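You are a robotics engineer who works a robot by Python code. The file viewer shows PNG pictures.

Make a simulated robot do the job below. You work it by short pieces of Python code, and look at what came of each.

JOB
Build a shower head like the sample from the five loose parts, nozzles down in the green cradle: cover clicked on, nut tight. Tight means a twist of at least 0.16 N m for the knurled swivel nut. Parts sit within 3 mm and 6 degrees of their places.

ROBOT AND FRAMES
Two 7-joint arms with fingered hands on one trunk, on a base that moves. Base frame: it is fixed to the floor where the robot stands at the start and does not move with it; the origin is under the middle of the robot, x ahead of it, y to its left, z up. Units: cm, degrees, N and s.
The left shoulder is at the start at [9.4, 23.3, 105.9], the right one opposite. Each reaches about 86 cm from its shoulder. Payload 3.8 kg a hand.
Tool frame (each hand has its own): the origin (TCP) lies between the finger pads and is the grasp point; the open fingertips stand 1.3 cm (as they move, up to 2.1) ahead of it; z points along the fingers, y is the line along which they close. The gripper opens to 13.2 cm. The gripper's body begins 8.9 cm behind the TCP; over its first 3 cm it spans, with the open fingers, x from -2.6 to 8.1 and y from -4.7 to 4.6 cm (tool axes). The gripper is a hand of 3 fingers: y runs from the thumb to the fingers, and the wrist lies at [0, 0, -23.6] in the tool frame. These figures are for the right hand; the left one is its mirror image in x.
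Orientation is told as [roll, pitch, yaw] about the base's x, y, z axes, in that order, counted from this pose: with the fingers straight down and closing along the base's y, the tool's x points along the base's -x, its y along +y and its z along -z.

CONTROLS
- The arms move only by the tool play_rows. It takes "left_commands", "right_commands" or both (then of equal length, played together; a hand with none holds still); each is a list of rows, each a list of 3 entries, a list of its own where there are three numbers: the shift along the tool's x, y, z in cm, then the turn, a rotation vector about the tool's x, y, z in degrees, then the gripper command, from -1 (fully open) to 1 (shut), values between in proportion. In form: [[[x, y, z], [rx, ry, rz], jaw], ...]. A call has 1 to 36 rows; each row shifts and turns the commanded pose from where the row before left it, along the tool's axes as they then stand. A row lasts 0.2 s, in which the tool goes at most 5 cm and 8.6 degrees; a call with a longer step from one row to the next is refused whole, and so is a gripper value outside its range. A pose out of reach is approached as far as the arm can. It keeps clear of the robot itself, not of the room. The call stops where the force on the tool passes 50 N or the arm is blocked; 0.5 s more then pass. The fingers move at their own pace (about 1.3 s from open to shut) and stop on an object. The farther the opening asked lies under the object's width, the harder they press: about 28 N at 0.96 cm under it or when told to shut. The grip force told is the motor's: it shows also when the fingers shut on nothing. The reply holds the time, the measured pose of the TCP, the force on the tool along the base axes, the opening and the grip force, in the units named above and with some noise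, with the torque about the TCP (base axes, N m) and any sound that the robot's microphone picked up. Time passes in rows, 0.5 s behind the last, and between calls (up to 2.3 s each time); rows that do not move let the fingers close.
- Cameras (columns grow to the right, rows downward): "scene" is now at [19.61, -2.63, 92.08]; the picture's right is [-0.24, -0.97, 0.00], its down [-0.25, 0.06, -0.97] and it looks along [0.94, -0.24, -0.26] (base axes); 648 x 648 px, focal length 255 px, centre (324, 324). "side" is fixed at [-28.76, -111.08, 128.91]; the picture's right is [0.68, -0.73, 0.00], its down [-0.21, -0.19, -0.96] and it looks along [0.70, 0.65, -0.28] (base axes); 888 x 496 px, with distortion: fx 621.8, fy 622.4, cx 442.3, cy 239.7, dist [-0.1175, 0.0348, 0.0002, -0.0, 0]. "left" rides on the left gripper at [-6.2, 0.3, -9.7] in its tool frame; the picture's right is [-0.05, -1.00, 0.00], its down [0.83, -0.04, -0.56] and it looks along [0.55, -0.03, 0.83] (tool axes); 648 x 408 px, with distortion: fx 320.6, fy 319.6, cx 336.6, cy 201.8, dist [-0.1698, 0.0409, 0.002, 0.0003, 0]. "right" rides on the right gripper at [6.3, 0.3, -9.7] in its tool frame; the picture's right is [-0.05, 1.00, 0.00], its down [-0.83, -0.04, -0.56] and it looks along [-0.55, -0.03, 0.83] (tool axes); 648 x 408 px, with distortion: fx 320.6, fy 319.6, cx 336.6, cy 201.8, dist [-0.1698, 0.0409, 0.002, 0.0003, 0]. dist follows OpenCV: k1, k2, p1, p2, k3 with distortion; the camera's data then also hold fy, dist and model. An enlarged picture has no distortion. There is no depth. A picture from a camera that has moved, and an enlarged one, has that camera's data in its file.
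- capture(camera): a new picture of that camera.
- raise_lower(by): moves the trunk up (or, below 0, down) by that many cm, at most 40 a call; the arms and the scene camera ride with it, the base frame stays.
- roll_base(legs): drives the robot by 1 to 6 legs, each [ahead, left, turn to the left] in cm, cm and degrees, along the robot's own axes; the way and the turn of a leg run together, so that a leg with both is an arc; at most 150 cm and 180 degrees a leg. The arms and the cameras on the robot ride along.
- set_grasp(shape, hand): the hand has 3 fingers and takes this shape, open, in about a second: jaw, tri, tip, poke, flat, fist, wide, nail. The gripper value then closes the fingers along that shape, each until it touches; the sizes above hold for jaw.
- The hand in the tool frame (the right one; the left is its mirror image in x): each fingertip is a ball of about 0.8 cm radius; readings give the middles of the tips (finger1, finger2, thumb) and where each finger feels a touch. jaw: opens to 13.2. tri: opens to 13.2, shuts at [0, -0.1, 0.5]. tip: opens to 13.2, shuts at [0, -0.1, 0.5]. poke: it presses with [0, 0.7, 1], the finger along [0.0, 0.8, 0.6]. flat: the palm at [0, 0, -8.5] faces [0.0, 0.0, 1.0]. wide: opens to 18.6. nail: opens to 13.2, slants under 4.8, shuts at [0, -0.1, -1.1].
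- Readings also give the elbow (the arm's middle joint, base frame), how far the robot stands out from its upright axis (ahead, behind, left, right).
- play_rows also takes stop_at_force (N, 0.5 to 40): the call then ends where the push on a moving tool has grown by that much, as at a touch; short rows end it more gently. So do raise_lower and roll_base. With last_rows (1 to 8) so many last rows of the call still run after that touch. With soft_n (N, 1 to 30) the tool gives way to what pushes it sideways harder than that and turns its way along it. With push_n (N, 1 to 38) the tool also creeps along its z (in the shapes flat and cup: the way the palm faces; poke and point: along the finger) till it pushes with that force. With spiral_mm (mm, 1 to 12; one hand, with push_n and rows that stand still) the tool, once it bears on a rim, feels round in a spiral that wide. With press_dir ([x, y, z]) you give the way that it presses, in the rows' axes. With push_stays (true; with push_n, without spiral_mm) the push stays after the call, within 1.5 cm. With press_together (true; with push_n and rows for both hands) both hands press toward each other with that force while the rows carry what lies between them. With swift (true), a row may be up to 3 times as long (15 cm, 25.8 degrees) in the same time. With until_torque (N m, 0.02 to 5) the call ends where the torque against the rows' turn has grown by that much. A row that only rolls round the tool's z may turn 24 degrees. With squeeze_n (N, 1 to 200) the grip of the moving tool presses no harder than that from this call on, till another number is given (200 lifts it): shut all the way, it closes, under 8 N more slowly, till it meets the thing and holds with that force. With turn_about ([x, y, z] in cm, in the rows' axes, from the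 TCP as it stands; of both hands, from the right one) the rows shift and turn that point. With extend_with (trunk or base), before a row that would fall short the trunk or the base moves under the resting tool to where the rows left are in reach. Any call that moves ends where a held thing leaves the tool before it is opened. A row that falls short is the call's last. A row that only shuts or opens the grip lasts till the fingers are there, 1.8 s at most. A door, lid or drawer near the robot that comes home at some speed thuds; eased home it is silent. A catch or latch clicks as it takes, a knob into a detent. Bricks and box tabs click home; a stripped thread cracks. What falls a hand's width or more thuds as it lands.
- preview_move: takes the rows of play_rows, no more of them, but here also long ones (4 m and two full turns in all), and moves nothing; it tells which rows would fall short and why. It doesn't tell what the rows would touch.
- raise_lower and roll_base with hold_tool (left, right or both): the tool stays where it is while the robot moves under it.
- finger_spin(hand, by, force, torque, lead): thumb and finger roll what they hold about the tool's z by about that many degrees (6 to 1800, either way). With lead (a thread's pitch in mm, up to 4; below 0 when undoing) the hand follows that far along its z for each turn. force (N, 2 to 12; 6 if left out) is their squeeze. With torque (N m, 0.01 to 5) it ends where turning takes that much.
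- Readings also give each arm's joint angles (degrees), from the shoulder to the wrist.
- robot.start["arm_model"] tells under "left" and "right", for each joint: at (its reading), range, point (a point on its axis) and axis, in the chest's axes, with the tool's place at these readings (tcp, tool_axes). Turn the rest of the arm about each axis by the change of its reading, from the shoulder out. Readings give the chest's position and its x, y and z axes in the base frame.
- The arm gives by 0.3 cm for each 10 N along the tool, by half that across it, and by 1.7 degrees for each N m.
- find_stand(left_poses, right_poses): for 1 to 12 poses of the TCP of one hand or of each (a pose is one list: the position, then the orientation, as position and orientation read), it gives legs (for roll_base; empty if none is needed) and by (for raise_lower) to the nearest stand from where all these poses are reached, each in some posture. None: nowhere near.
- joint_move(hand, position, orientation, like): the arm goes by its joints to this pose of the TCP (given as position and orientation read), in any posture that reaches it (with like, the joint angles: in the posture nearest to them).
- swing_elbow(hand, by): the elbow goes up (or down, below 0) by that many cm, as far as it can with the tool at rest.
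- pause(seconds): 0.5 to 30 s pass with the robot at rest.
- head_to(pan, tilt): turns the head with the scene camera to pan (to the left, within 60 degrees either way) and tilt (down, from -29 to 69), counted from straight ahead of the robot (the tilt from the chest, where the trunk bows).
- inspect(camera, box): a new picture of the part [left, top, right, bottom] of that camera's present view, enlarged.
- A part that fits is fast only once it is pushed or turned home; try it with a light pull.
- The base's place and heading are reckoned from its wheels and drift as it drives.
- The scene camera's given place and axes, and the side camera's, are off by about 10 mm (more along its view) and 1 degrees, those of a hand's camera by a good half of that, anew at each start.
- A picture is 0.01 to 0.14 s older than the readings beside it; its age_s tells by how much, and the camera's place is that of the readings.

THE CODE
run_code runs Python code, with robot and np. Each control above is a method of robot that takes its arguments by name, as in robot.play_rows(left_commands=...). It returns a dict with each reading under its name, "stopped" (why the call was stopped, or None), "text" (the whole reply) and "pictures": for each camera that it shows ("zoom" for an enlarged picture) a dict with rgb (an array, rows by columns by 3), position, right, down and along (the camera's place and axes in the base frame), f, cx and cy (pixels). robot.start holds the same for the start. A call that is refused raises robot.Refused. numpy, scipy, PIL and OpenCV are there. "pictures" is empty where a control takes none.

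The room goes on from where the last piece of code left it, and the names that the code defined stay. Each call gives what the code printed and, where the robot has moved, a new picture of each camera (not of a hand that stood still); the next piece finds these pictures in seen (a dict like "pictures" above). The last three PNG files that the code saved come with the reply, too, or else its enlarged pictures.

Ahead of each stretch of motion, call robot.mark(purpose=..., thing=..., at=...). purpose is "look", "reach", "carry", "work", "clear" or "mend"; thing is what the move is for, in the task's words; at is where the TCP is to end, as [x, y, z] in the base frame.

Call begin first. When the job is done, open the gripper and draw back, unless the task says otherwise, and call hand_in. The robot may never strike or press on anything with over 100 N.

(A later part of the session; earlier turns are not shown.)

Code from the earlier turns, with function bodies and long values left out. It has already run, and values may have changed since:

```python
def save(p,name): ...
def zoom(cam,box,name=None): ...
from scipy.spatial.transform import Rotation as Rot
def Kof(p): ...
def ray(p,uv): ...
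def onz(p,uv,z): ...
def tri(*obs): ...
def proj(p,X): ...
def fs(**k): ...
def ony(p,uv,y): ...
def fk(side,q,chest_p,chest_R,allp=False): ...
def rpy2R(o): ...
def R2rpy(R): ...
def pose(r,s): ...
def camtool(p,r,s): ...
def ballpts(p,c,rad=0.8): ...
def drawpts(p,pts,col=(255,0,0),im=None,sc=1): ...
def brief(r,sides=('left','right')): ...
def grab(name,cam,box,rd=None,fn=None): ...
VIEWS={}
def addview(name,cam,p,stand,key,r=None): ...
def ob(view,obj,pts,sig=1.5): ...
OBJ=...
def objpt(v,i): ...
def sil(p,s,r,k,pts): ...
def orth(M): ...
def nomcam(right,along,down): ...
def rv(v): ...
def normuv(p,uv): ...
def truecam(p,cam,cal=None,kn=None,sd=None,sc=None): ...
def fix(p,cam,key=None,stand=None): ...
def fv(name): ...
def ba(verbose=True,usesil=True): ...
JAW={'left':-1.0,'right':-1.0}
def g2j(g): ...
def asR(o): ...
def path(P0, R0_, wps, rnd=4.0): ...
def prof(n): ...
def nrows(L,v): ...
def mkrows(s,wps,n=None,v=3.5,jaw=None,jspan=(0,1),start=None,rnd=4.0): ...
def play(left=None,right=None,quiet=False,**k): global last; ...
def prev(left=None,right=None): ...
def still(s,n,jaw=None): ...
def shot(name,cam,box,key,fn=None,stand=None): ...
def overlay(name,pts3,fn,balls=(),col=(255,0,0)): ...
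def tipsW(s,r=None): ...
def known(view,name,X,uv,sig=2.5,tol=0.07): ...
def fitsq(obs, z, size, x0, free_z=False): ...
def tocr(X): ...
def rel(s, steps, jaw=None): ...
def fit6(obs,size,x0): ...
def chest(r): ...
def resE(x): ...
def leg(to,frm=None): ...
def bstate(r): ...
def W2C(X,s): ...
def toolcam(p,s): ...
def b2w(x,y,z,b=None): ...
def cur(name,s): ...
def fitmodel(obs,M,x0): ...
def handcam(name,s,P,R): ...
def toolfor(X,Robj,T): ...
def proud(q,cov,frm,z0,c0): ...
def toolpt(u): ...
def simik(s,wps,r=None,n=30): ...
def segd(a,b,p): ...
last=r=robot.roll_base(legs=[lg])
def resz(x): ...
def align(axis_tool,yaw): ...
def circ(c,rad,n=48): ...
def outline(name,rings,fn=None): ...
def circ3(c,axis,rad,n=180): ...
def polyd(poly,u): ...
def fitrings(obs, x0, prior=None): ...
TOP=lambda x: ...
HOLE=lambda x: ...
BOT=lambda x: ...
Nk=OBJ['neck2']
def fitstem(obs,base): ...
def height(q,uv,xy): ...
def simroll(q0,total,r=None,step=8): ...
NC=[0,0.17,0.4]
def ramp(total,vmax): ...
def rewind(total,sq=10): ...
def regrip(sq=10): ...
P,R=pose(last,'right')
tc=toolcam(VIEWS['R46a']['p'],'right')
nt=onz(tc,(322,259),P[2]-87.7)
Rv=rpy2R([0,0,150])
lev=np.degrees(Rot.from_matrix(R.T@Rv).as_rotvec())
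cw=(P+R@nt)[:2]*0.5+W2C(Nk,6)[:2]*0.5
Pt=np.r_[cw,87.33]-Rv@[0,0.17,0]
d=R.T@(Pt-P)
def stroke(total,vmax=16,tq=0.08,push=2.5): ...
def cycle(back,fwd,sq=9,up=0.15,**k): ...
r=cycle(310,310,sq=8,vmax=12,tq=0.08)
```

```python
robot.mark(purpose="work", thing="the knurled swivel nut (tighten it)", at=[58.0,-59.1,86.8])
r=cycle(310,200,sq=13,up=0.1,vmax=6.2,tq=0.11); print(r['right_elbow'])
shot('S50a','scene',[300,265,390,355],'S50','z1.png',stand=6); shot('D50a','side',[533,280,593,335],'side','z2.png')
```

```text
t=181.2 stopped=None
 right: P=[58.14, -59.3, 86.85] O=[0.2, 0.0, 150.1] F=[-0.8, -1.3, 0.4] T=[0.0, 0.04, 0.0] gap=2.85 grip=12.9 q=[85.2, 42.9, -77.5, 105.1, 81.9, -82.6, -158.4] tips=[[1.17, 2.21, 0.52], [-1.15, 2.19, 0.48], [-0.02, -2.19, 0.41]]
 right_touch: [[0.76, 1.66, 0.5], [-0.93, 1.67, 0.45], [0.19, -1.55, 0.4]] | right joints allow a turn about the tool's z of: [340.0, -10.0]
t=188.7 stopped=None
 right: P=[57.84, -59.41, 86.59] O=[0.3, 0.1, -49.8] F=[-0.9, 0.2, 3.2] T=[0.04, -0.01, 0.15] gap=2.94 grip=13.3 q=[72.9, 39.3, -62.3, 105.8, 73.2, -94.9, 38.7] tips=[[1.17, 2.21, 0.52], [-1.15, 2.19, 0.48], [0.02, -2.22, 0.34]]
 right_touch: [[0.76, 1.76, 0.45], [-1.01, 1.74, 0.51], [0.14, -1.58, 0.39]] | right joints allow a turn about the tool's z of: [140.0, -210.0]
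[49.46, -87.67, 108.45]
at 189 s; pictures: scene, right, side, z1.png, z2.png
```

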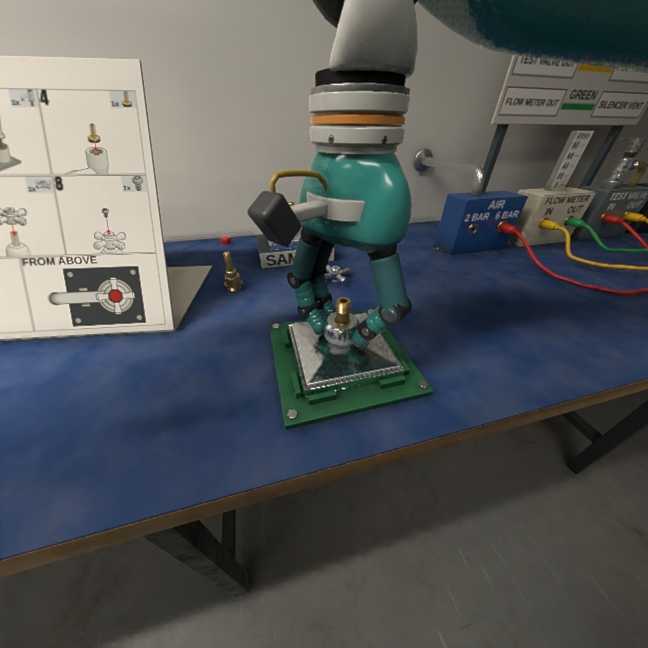

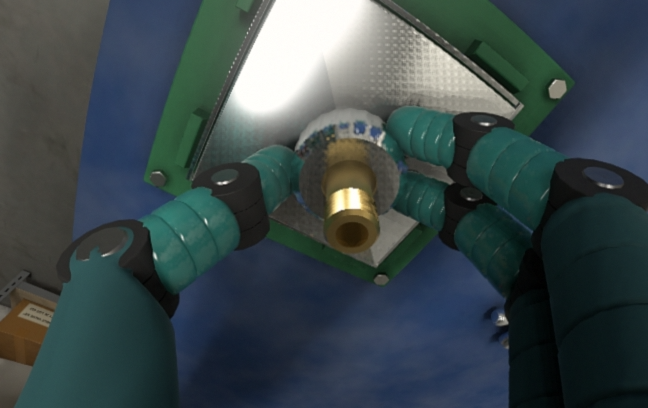

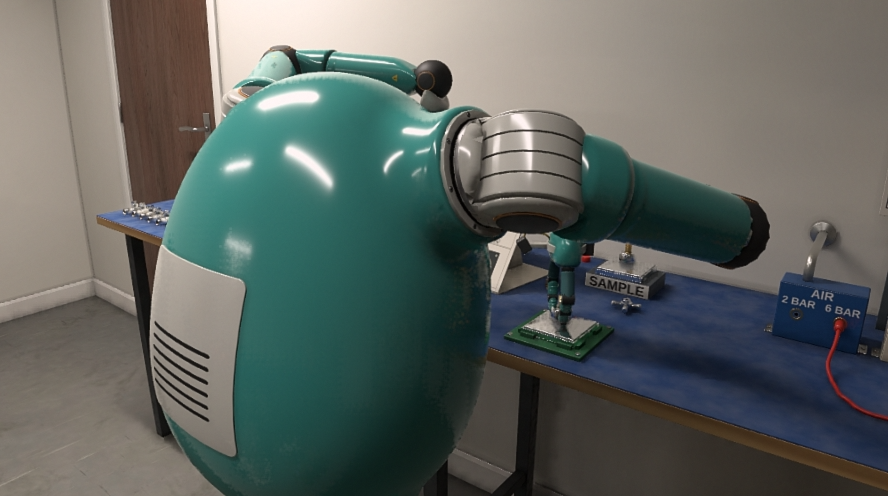

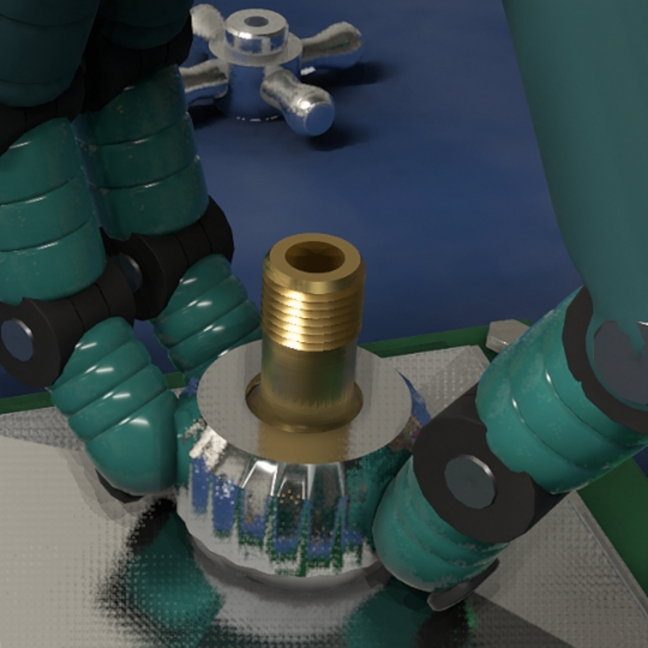

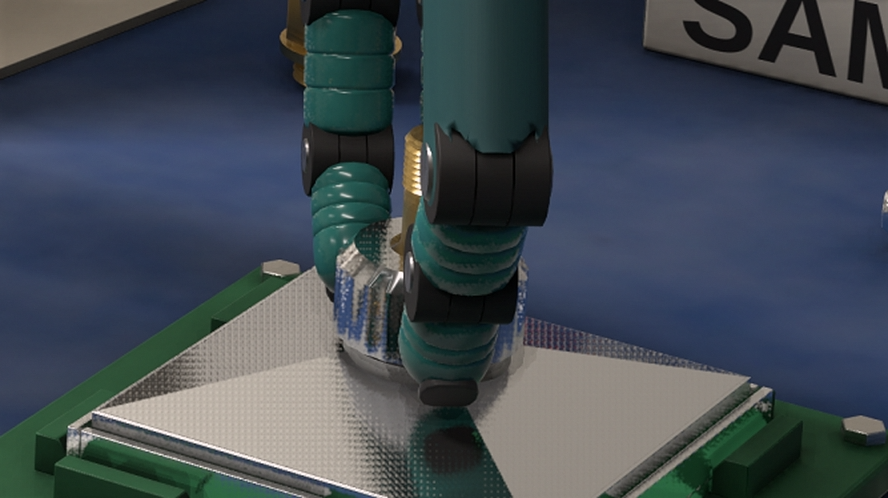

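```python
j=JAW['right']
r=play(right=[[[0,0,0],[0,0,2.0],j]]*6,push_n=2.5,until_torque=0.08,turn_about=NC)
tz=[r['right_torque'][2]]
for i in range(2):
    last=r=robot.pause(seconds=0.5); tz.append(r['right_torque'][2])
print(tz,np.mean(tz),r['right_orientation'])
shot('R51a','right',[240,70,460,260],'R51','z1.png',stand=6)
```

```text
t=190.8 stopped=stopped in row 6 (right hand): the torque grew by the amount asked; the commanded pose is now the measured one
 right: P=[57.88, -59.19, 86.71] O=[-0.1, 0.1, -59.2] F=[-0.6, -0.3, 0.4] T=[0.04, -0.01, 0.2] gap=2.95 grip=13.4 q=[72.3, 38.7, -61.3, 105.7, 72.8, -96.1, 48.1] tips=[[1.28, 2.07, 0.5], [-1.15, 2.19, 0.48], [0.02, -2.33, 0.41]]
 right_touch: [[0.75, 1.7, 0.48], [-0.98, 1.71, 0.54], [-0.02, -1.68, 0.32]] | right joints allow a turn about the tool's z of: [130.0, -220.0] | stopped in row 6 (right hand): the torque grew by the amount asked; the commanded pose is now the measured one
[0.2, 0.21, 0.19] 0.20000000000000004 [-0.1, 0.1, -59.3]
at 192 s; pictures: scene, right, side, z1.png
```

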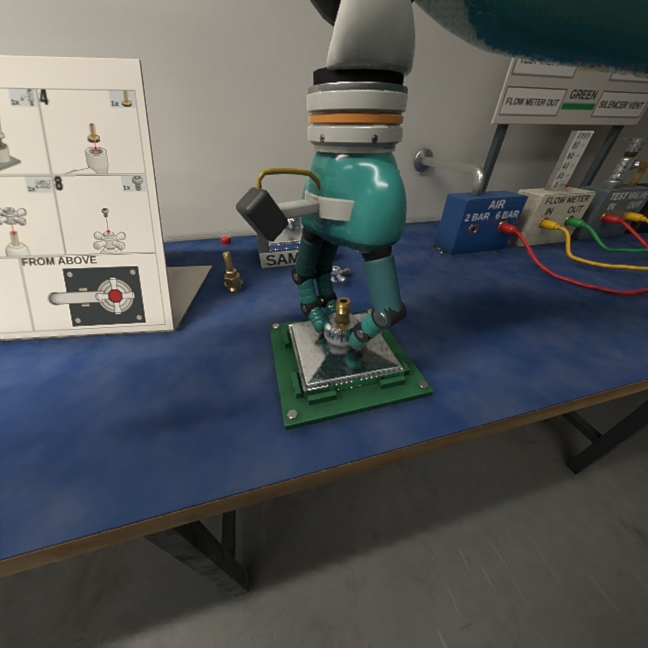

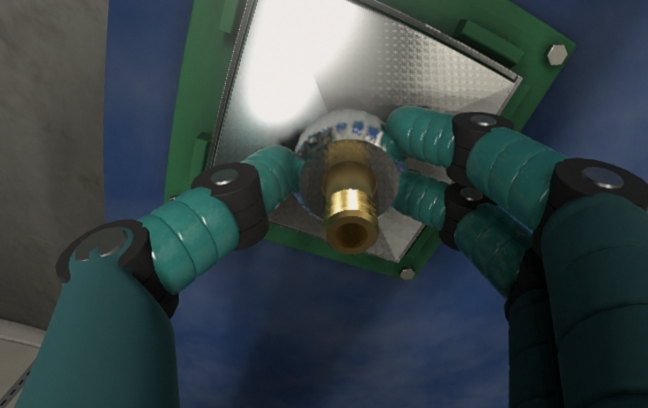

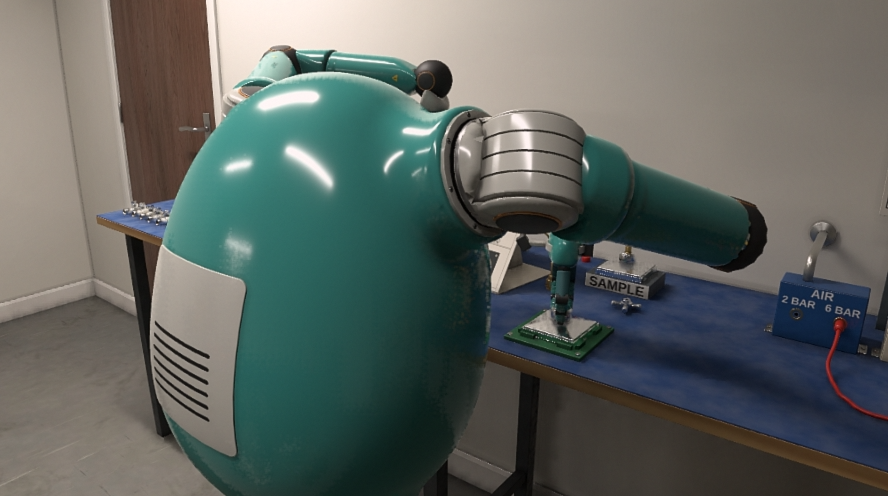

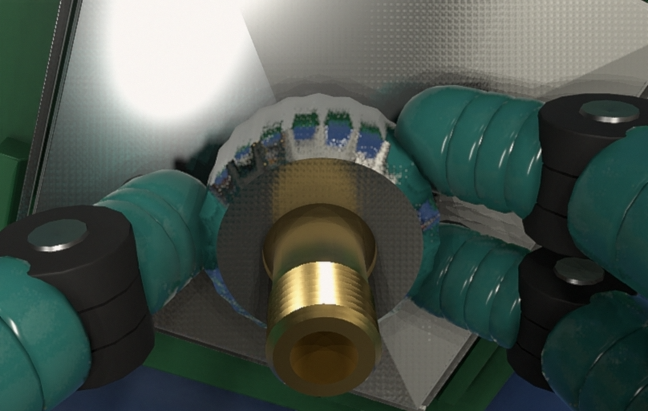

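```python
r=play(right=[[[0,0,0],[0,0,1.5],j]]*5,until_torque=0.07,turn_about=NC)
tz=[r['right_torque'][2]]
last=r=robot.pause(seconds=0.5); tz.append(r['right_torque'][2])
print(tz,np.mean(tz),r['right_orientation']); print([l for l in r['text'].split('\n') if 'heard' in l])
shot('R52a','right',[240,70,460,260],'R52','z1.png',stand=6)
```

```text
t=193.5 stopped=None
 right: P=[57.84, -59.07, 86.72] O=[0.1, 0.2, -66.5] F=[-1.7, 3.7, 0.3] T=[0.0, -0.04, 0.22] gap=2.91 grip=13.2 q=[71.7, 38.4, -60.5, 105.8, 72.2, -96.5, 55.2] tips=[[1.21, 1.98, 0.42], [-1.14, 2.23, 0.53], [0.02, -2.33, 0.41]]
 right_touch: [[0.81, 1.61, 0.39], [-1.07, 1.77, 0.5], [-0.09, -1.6, 0.39]] | right joints allow a turn about the tool's z of: [120.0, -230.0]
[0.22, 0.24] 0.22999999999999998 [0.1, 0.2, -66.5]
[]
at 194 s; pictures: scene, right, side, z1.png
```

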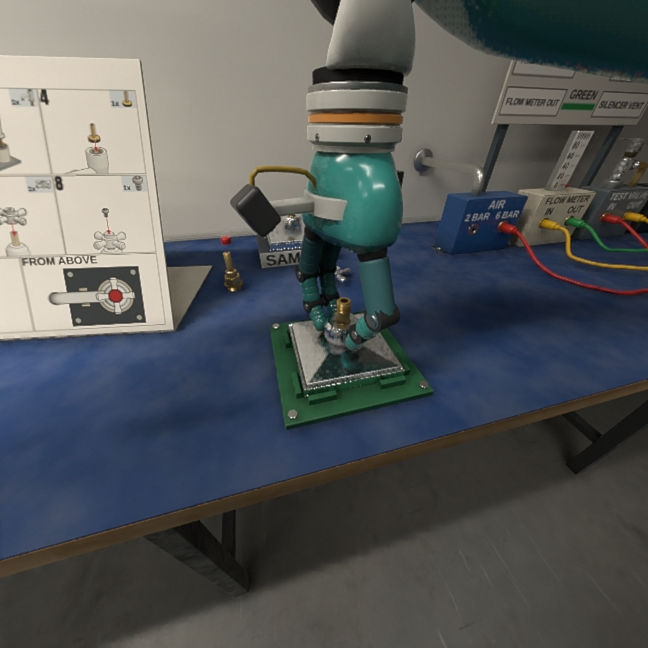

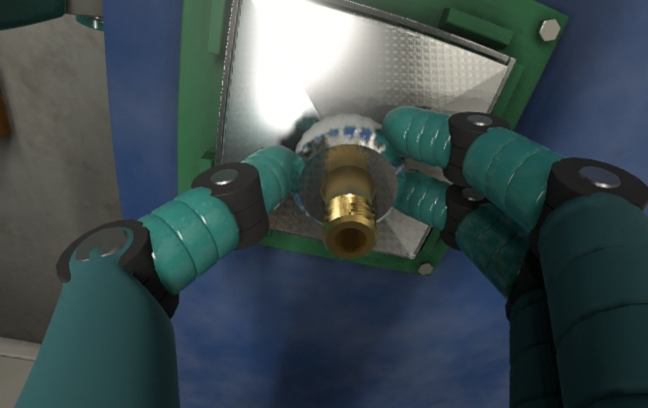

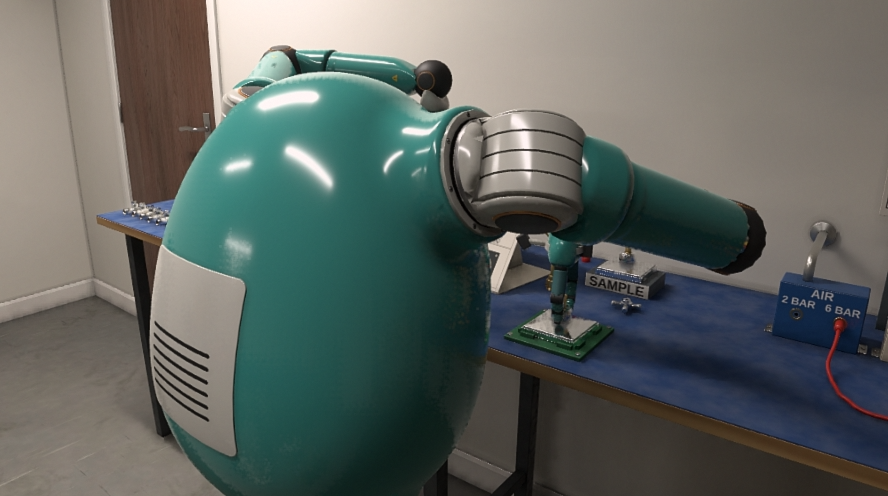

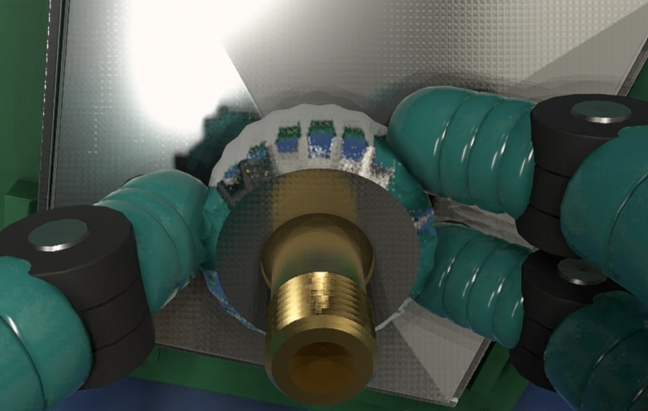

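```python
P,R=pose(last,'right')
robot.mark(purpose="clear", thing="the shower head", at=[53,-78,102])
rows=still('right',1,g2j(4.8)); JAW['right']=g2j(4.8)
rows+=mkrows('right',[(P+[0,0,8],R),([53,-78,102],[0,0,-10])],v=3.8,rnd=3,jaw=-1.0,jspan=(0.25,1))
t=prev(right=rows)
if t.startswith('every'):
    r=play(right=rows)
    shot('S53a','scene',[255,280,440,440],'S53','z1.png',stand=6); shot('D53a','side',[505,285,615,360],'side','z2.png'); shot('L53a','left',[205,230,365,350],'L42','z3.png',stand=6)
```

```text
every row is in reach
right fingertips at the last pose, as now bent (base frame): [[52.0, -75.9, 101.7], [54.4, -76.0, 101.6], [52.4, -80.3, 101.7]]
t=198.3 stopped=None
 right: P=[52.86, -78.29, 101.99] O=[-0.4, -0.1, -10.7] F=[-0.4, 0.6, -0.2] T=[-0.01, 0.04, -0.02] gap=13.07 grip=0.0 q=[73.0, 79.1, -44.2, 126.7, 100.4, -99.6, -12.2] tips=[[1.18, 7.49, 0.5], [-1.12, 7.36, 0.57], [0.01, -7.43, 0.4]]
 right joints allow a turn about the tool's z of: [180.0, -160.0]
at 198 s; pictures: scene, right, side, z1.png, z2.png, z3.png
```

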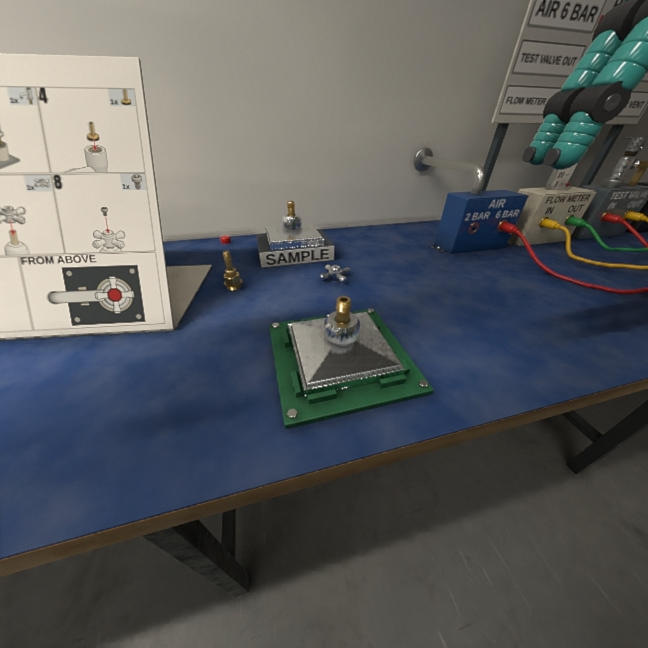

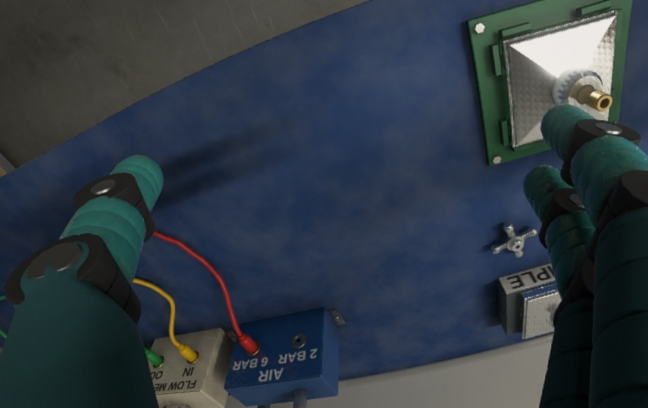

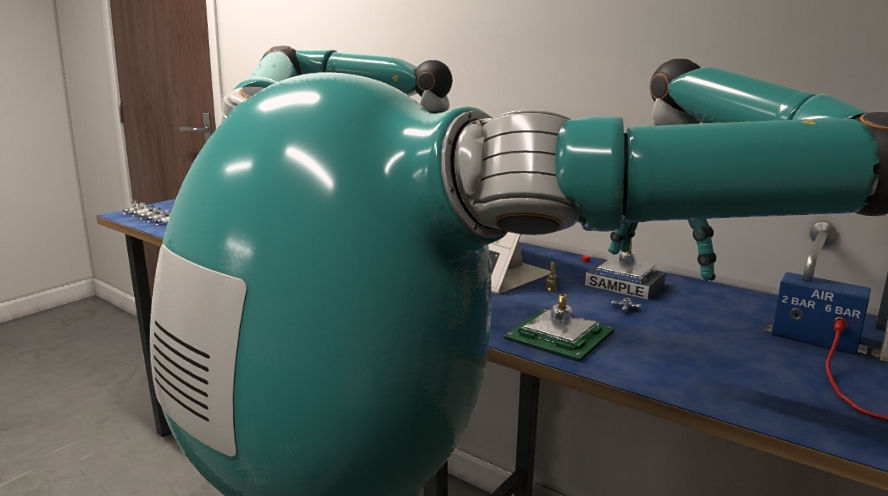

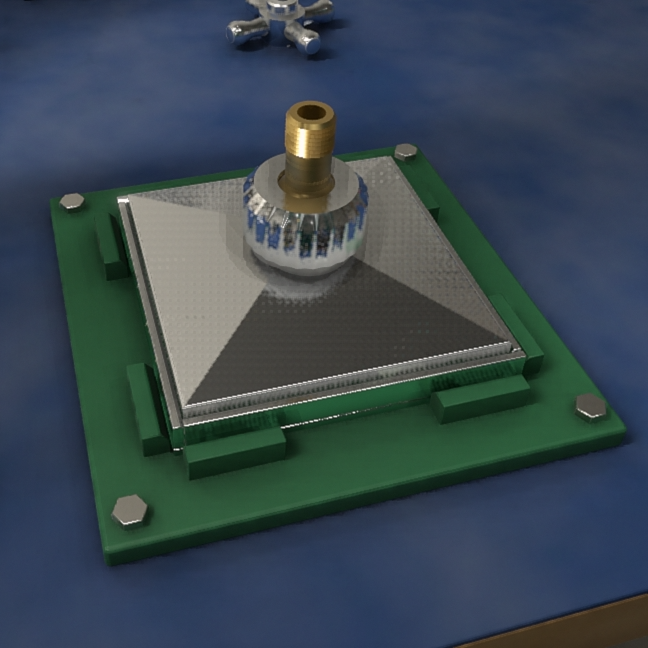

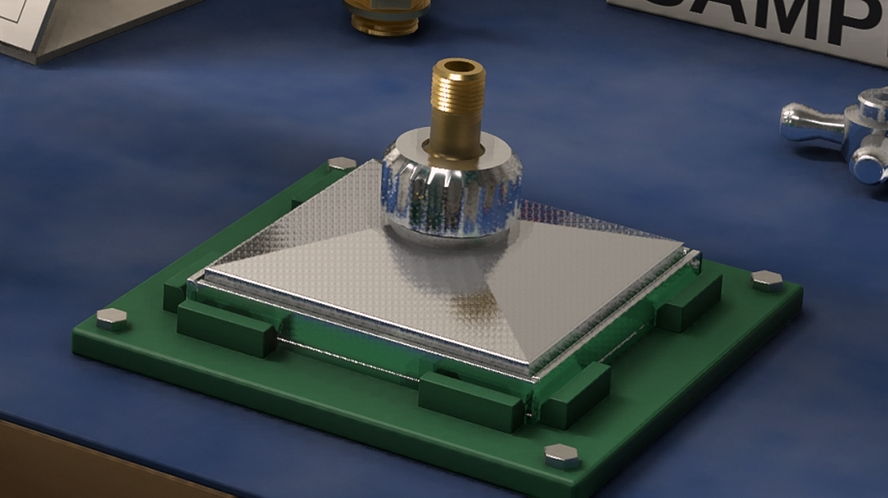

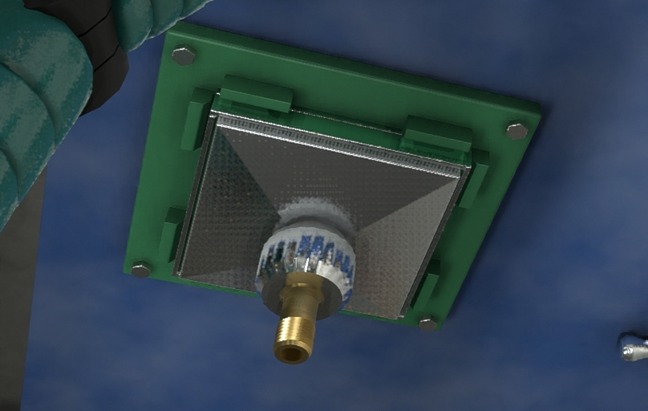

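```python
ob('S53a','bolts',[(130,510),(72,200),(405,151),(590,405)]); 
VIEWS['L53a']['key']='L53'; ob('L53a','bolts',[(183,55),(516,130),(428,323),(140,270)]); ba(False)
qs,qd,ql=fv('S53a'),fv('D53a'),fv('L53a')
top,e=tri((qs,(312,112)),(qd,(459,66)),(ql,(291,354))); nt,e2=tri((qs,(306,182)),(qd,(453,149)),(ql,(300,296)))
print('stem top',top,e,'nut top',nt,e2,'diff',top-nt,'lean deg',np.degrees(np.arctan(np.linalg.norm((top-nt)[:2])/(top-nt)[2])))
print('cover/frame',proud(qd,{0:(205,267),3:(529,362),2:(683,242)},{0:(186,280),3:(534,382),2:(702,251)},83.95,(58,-59)),OBJ['bolts'])
print(fit6([(qd,[(186,280),None,(702,251),(534,382)]),(qs,[(173,427),(118,199),None,(527,355)])],10.0,[58,-59,84,0,0,6]))
zoom('side',[480,220,700,380]); print(last['left_finger_gap'],last['right_finger_gap'])
```

```text
stem top [ 57.94 -59.07  89.68] [0.0, 0.03, 0.03] nut top [ 57.9  -59.04  87.34] [0.03, 0.03, 0.03] diff [ 0.04 -0.03  2.34] lean deg 1.1506672795718134
cover/frame (array([ 57.98, -58.99,   5.41,   0.31,  10.02]), array([ 0.3,  0.2, -0.5,  0.5,  0.7, -0.6, -0.2, -1. ,  0.6,  0.8, -0.8,  0. ])) [ 57.96 -58.99  83.04   5.9   12.82]
(array([ 57.95, -59.04,  83.96,  -0.4 ,   0.28,   5.26]), array([ 0.7, -0.4, -0. ,  0.5,  0.7, -0.9, -0.5,  1.3, -0. , -0.7, -0.2,  0.7]))
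5.95 13.07
at 198 s; pictures: 311_zoom.png
```

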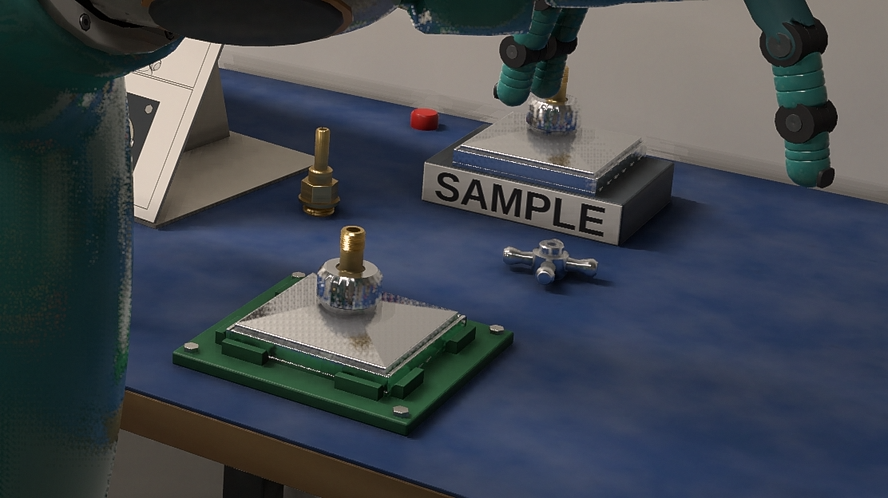

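Request:
hand_in()

```text
Handed in.
```

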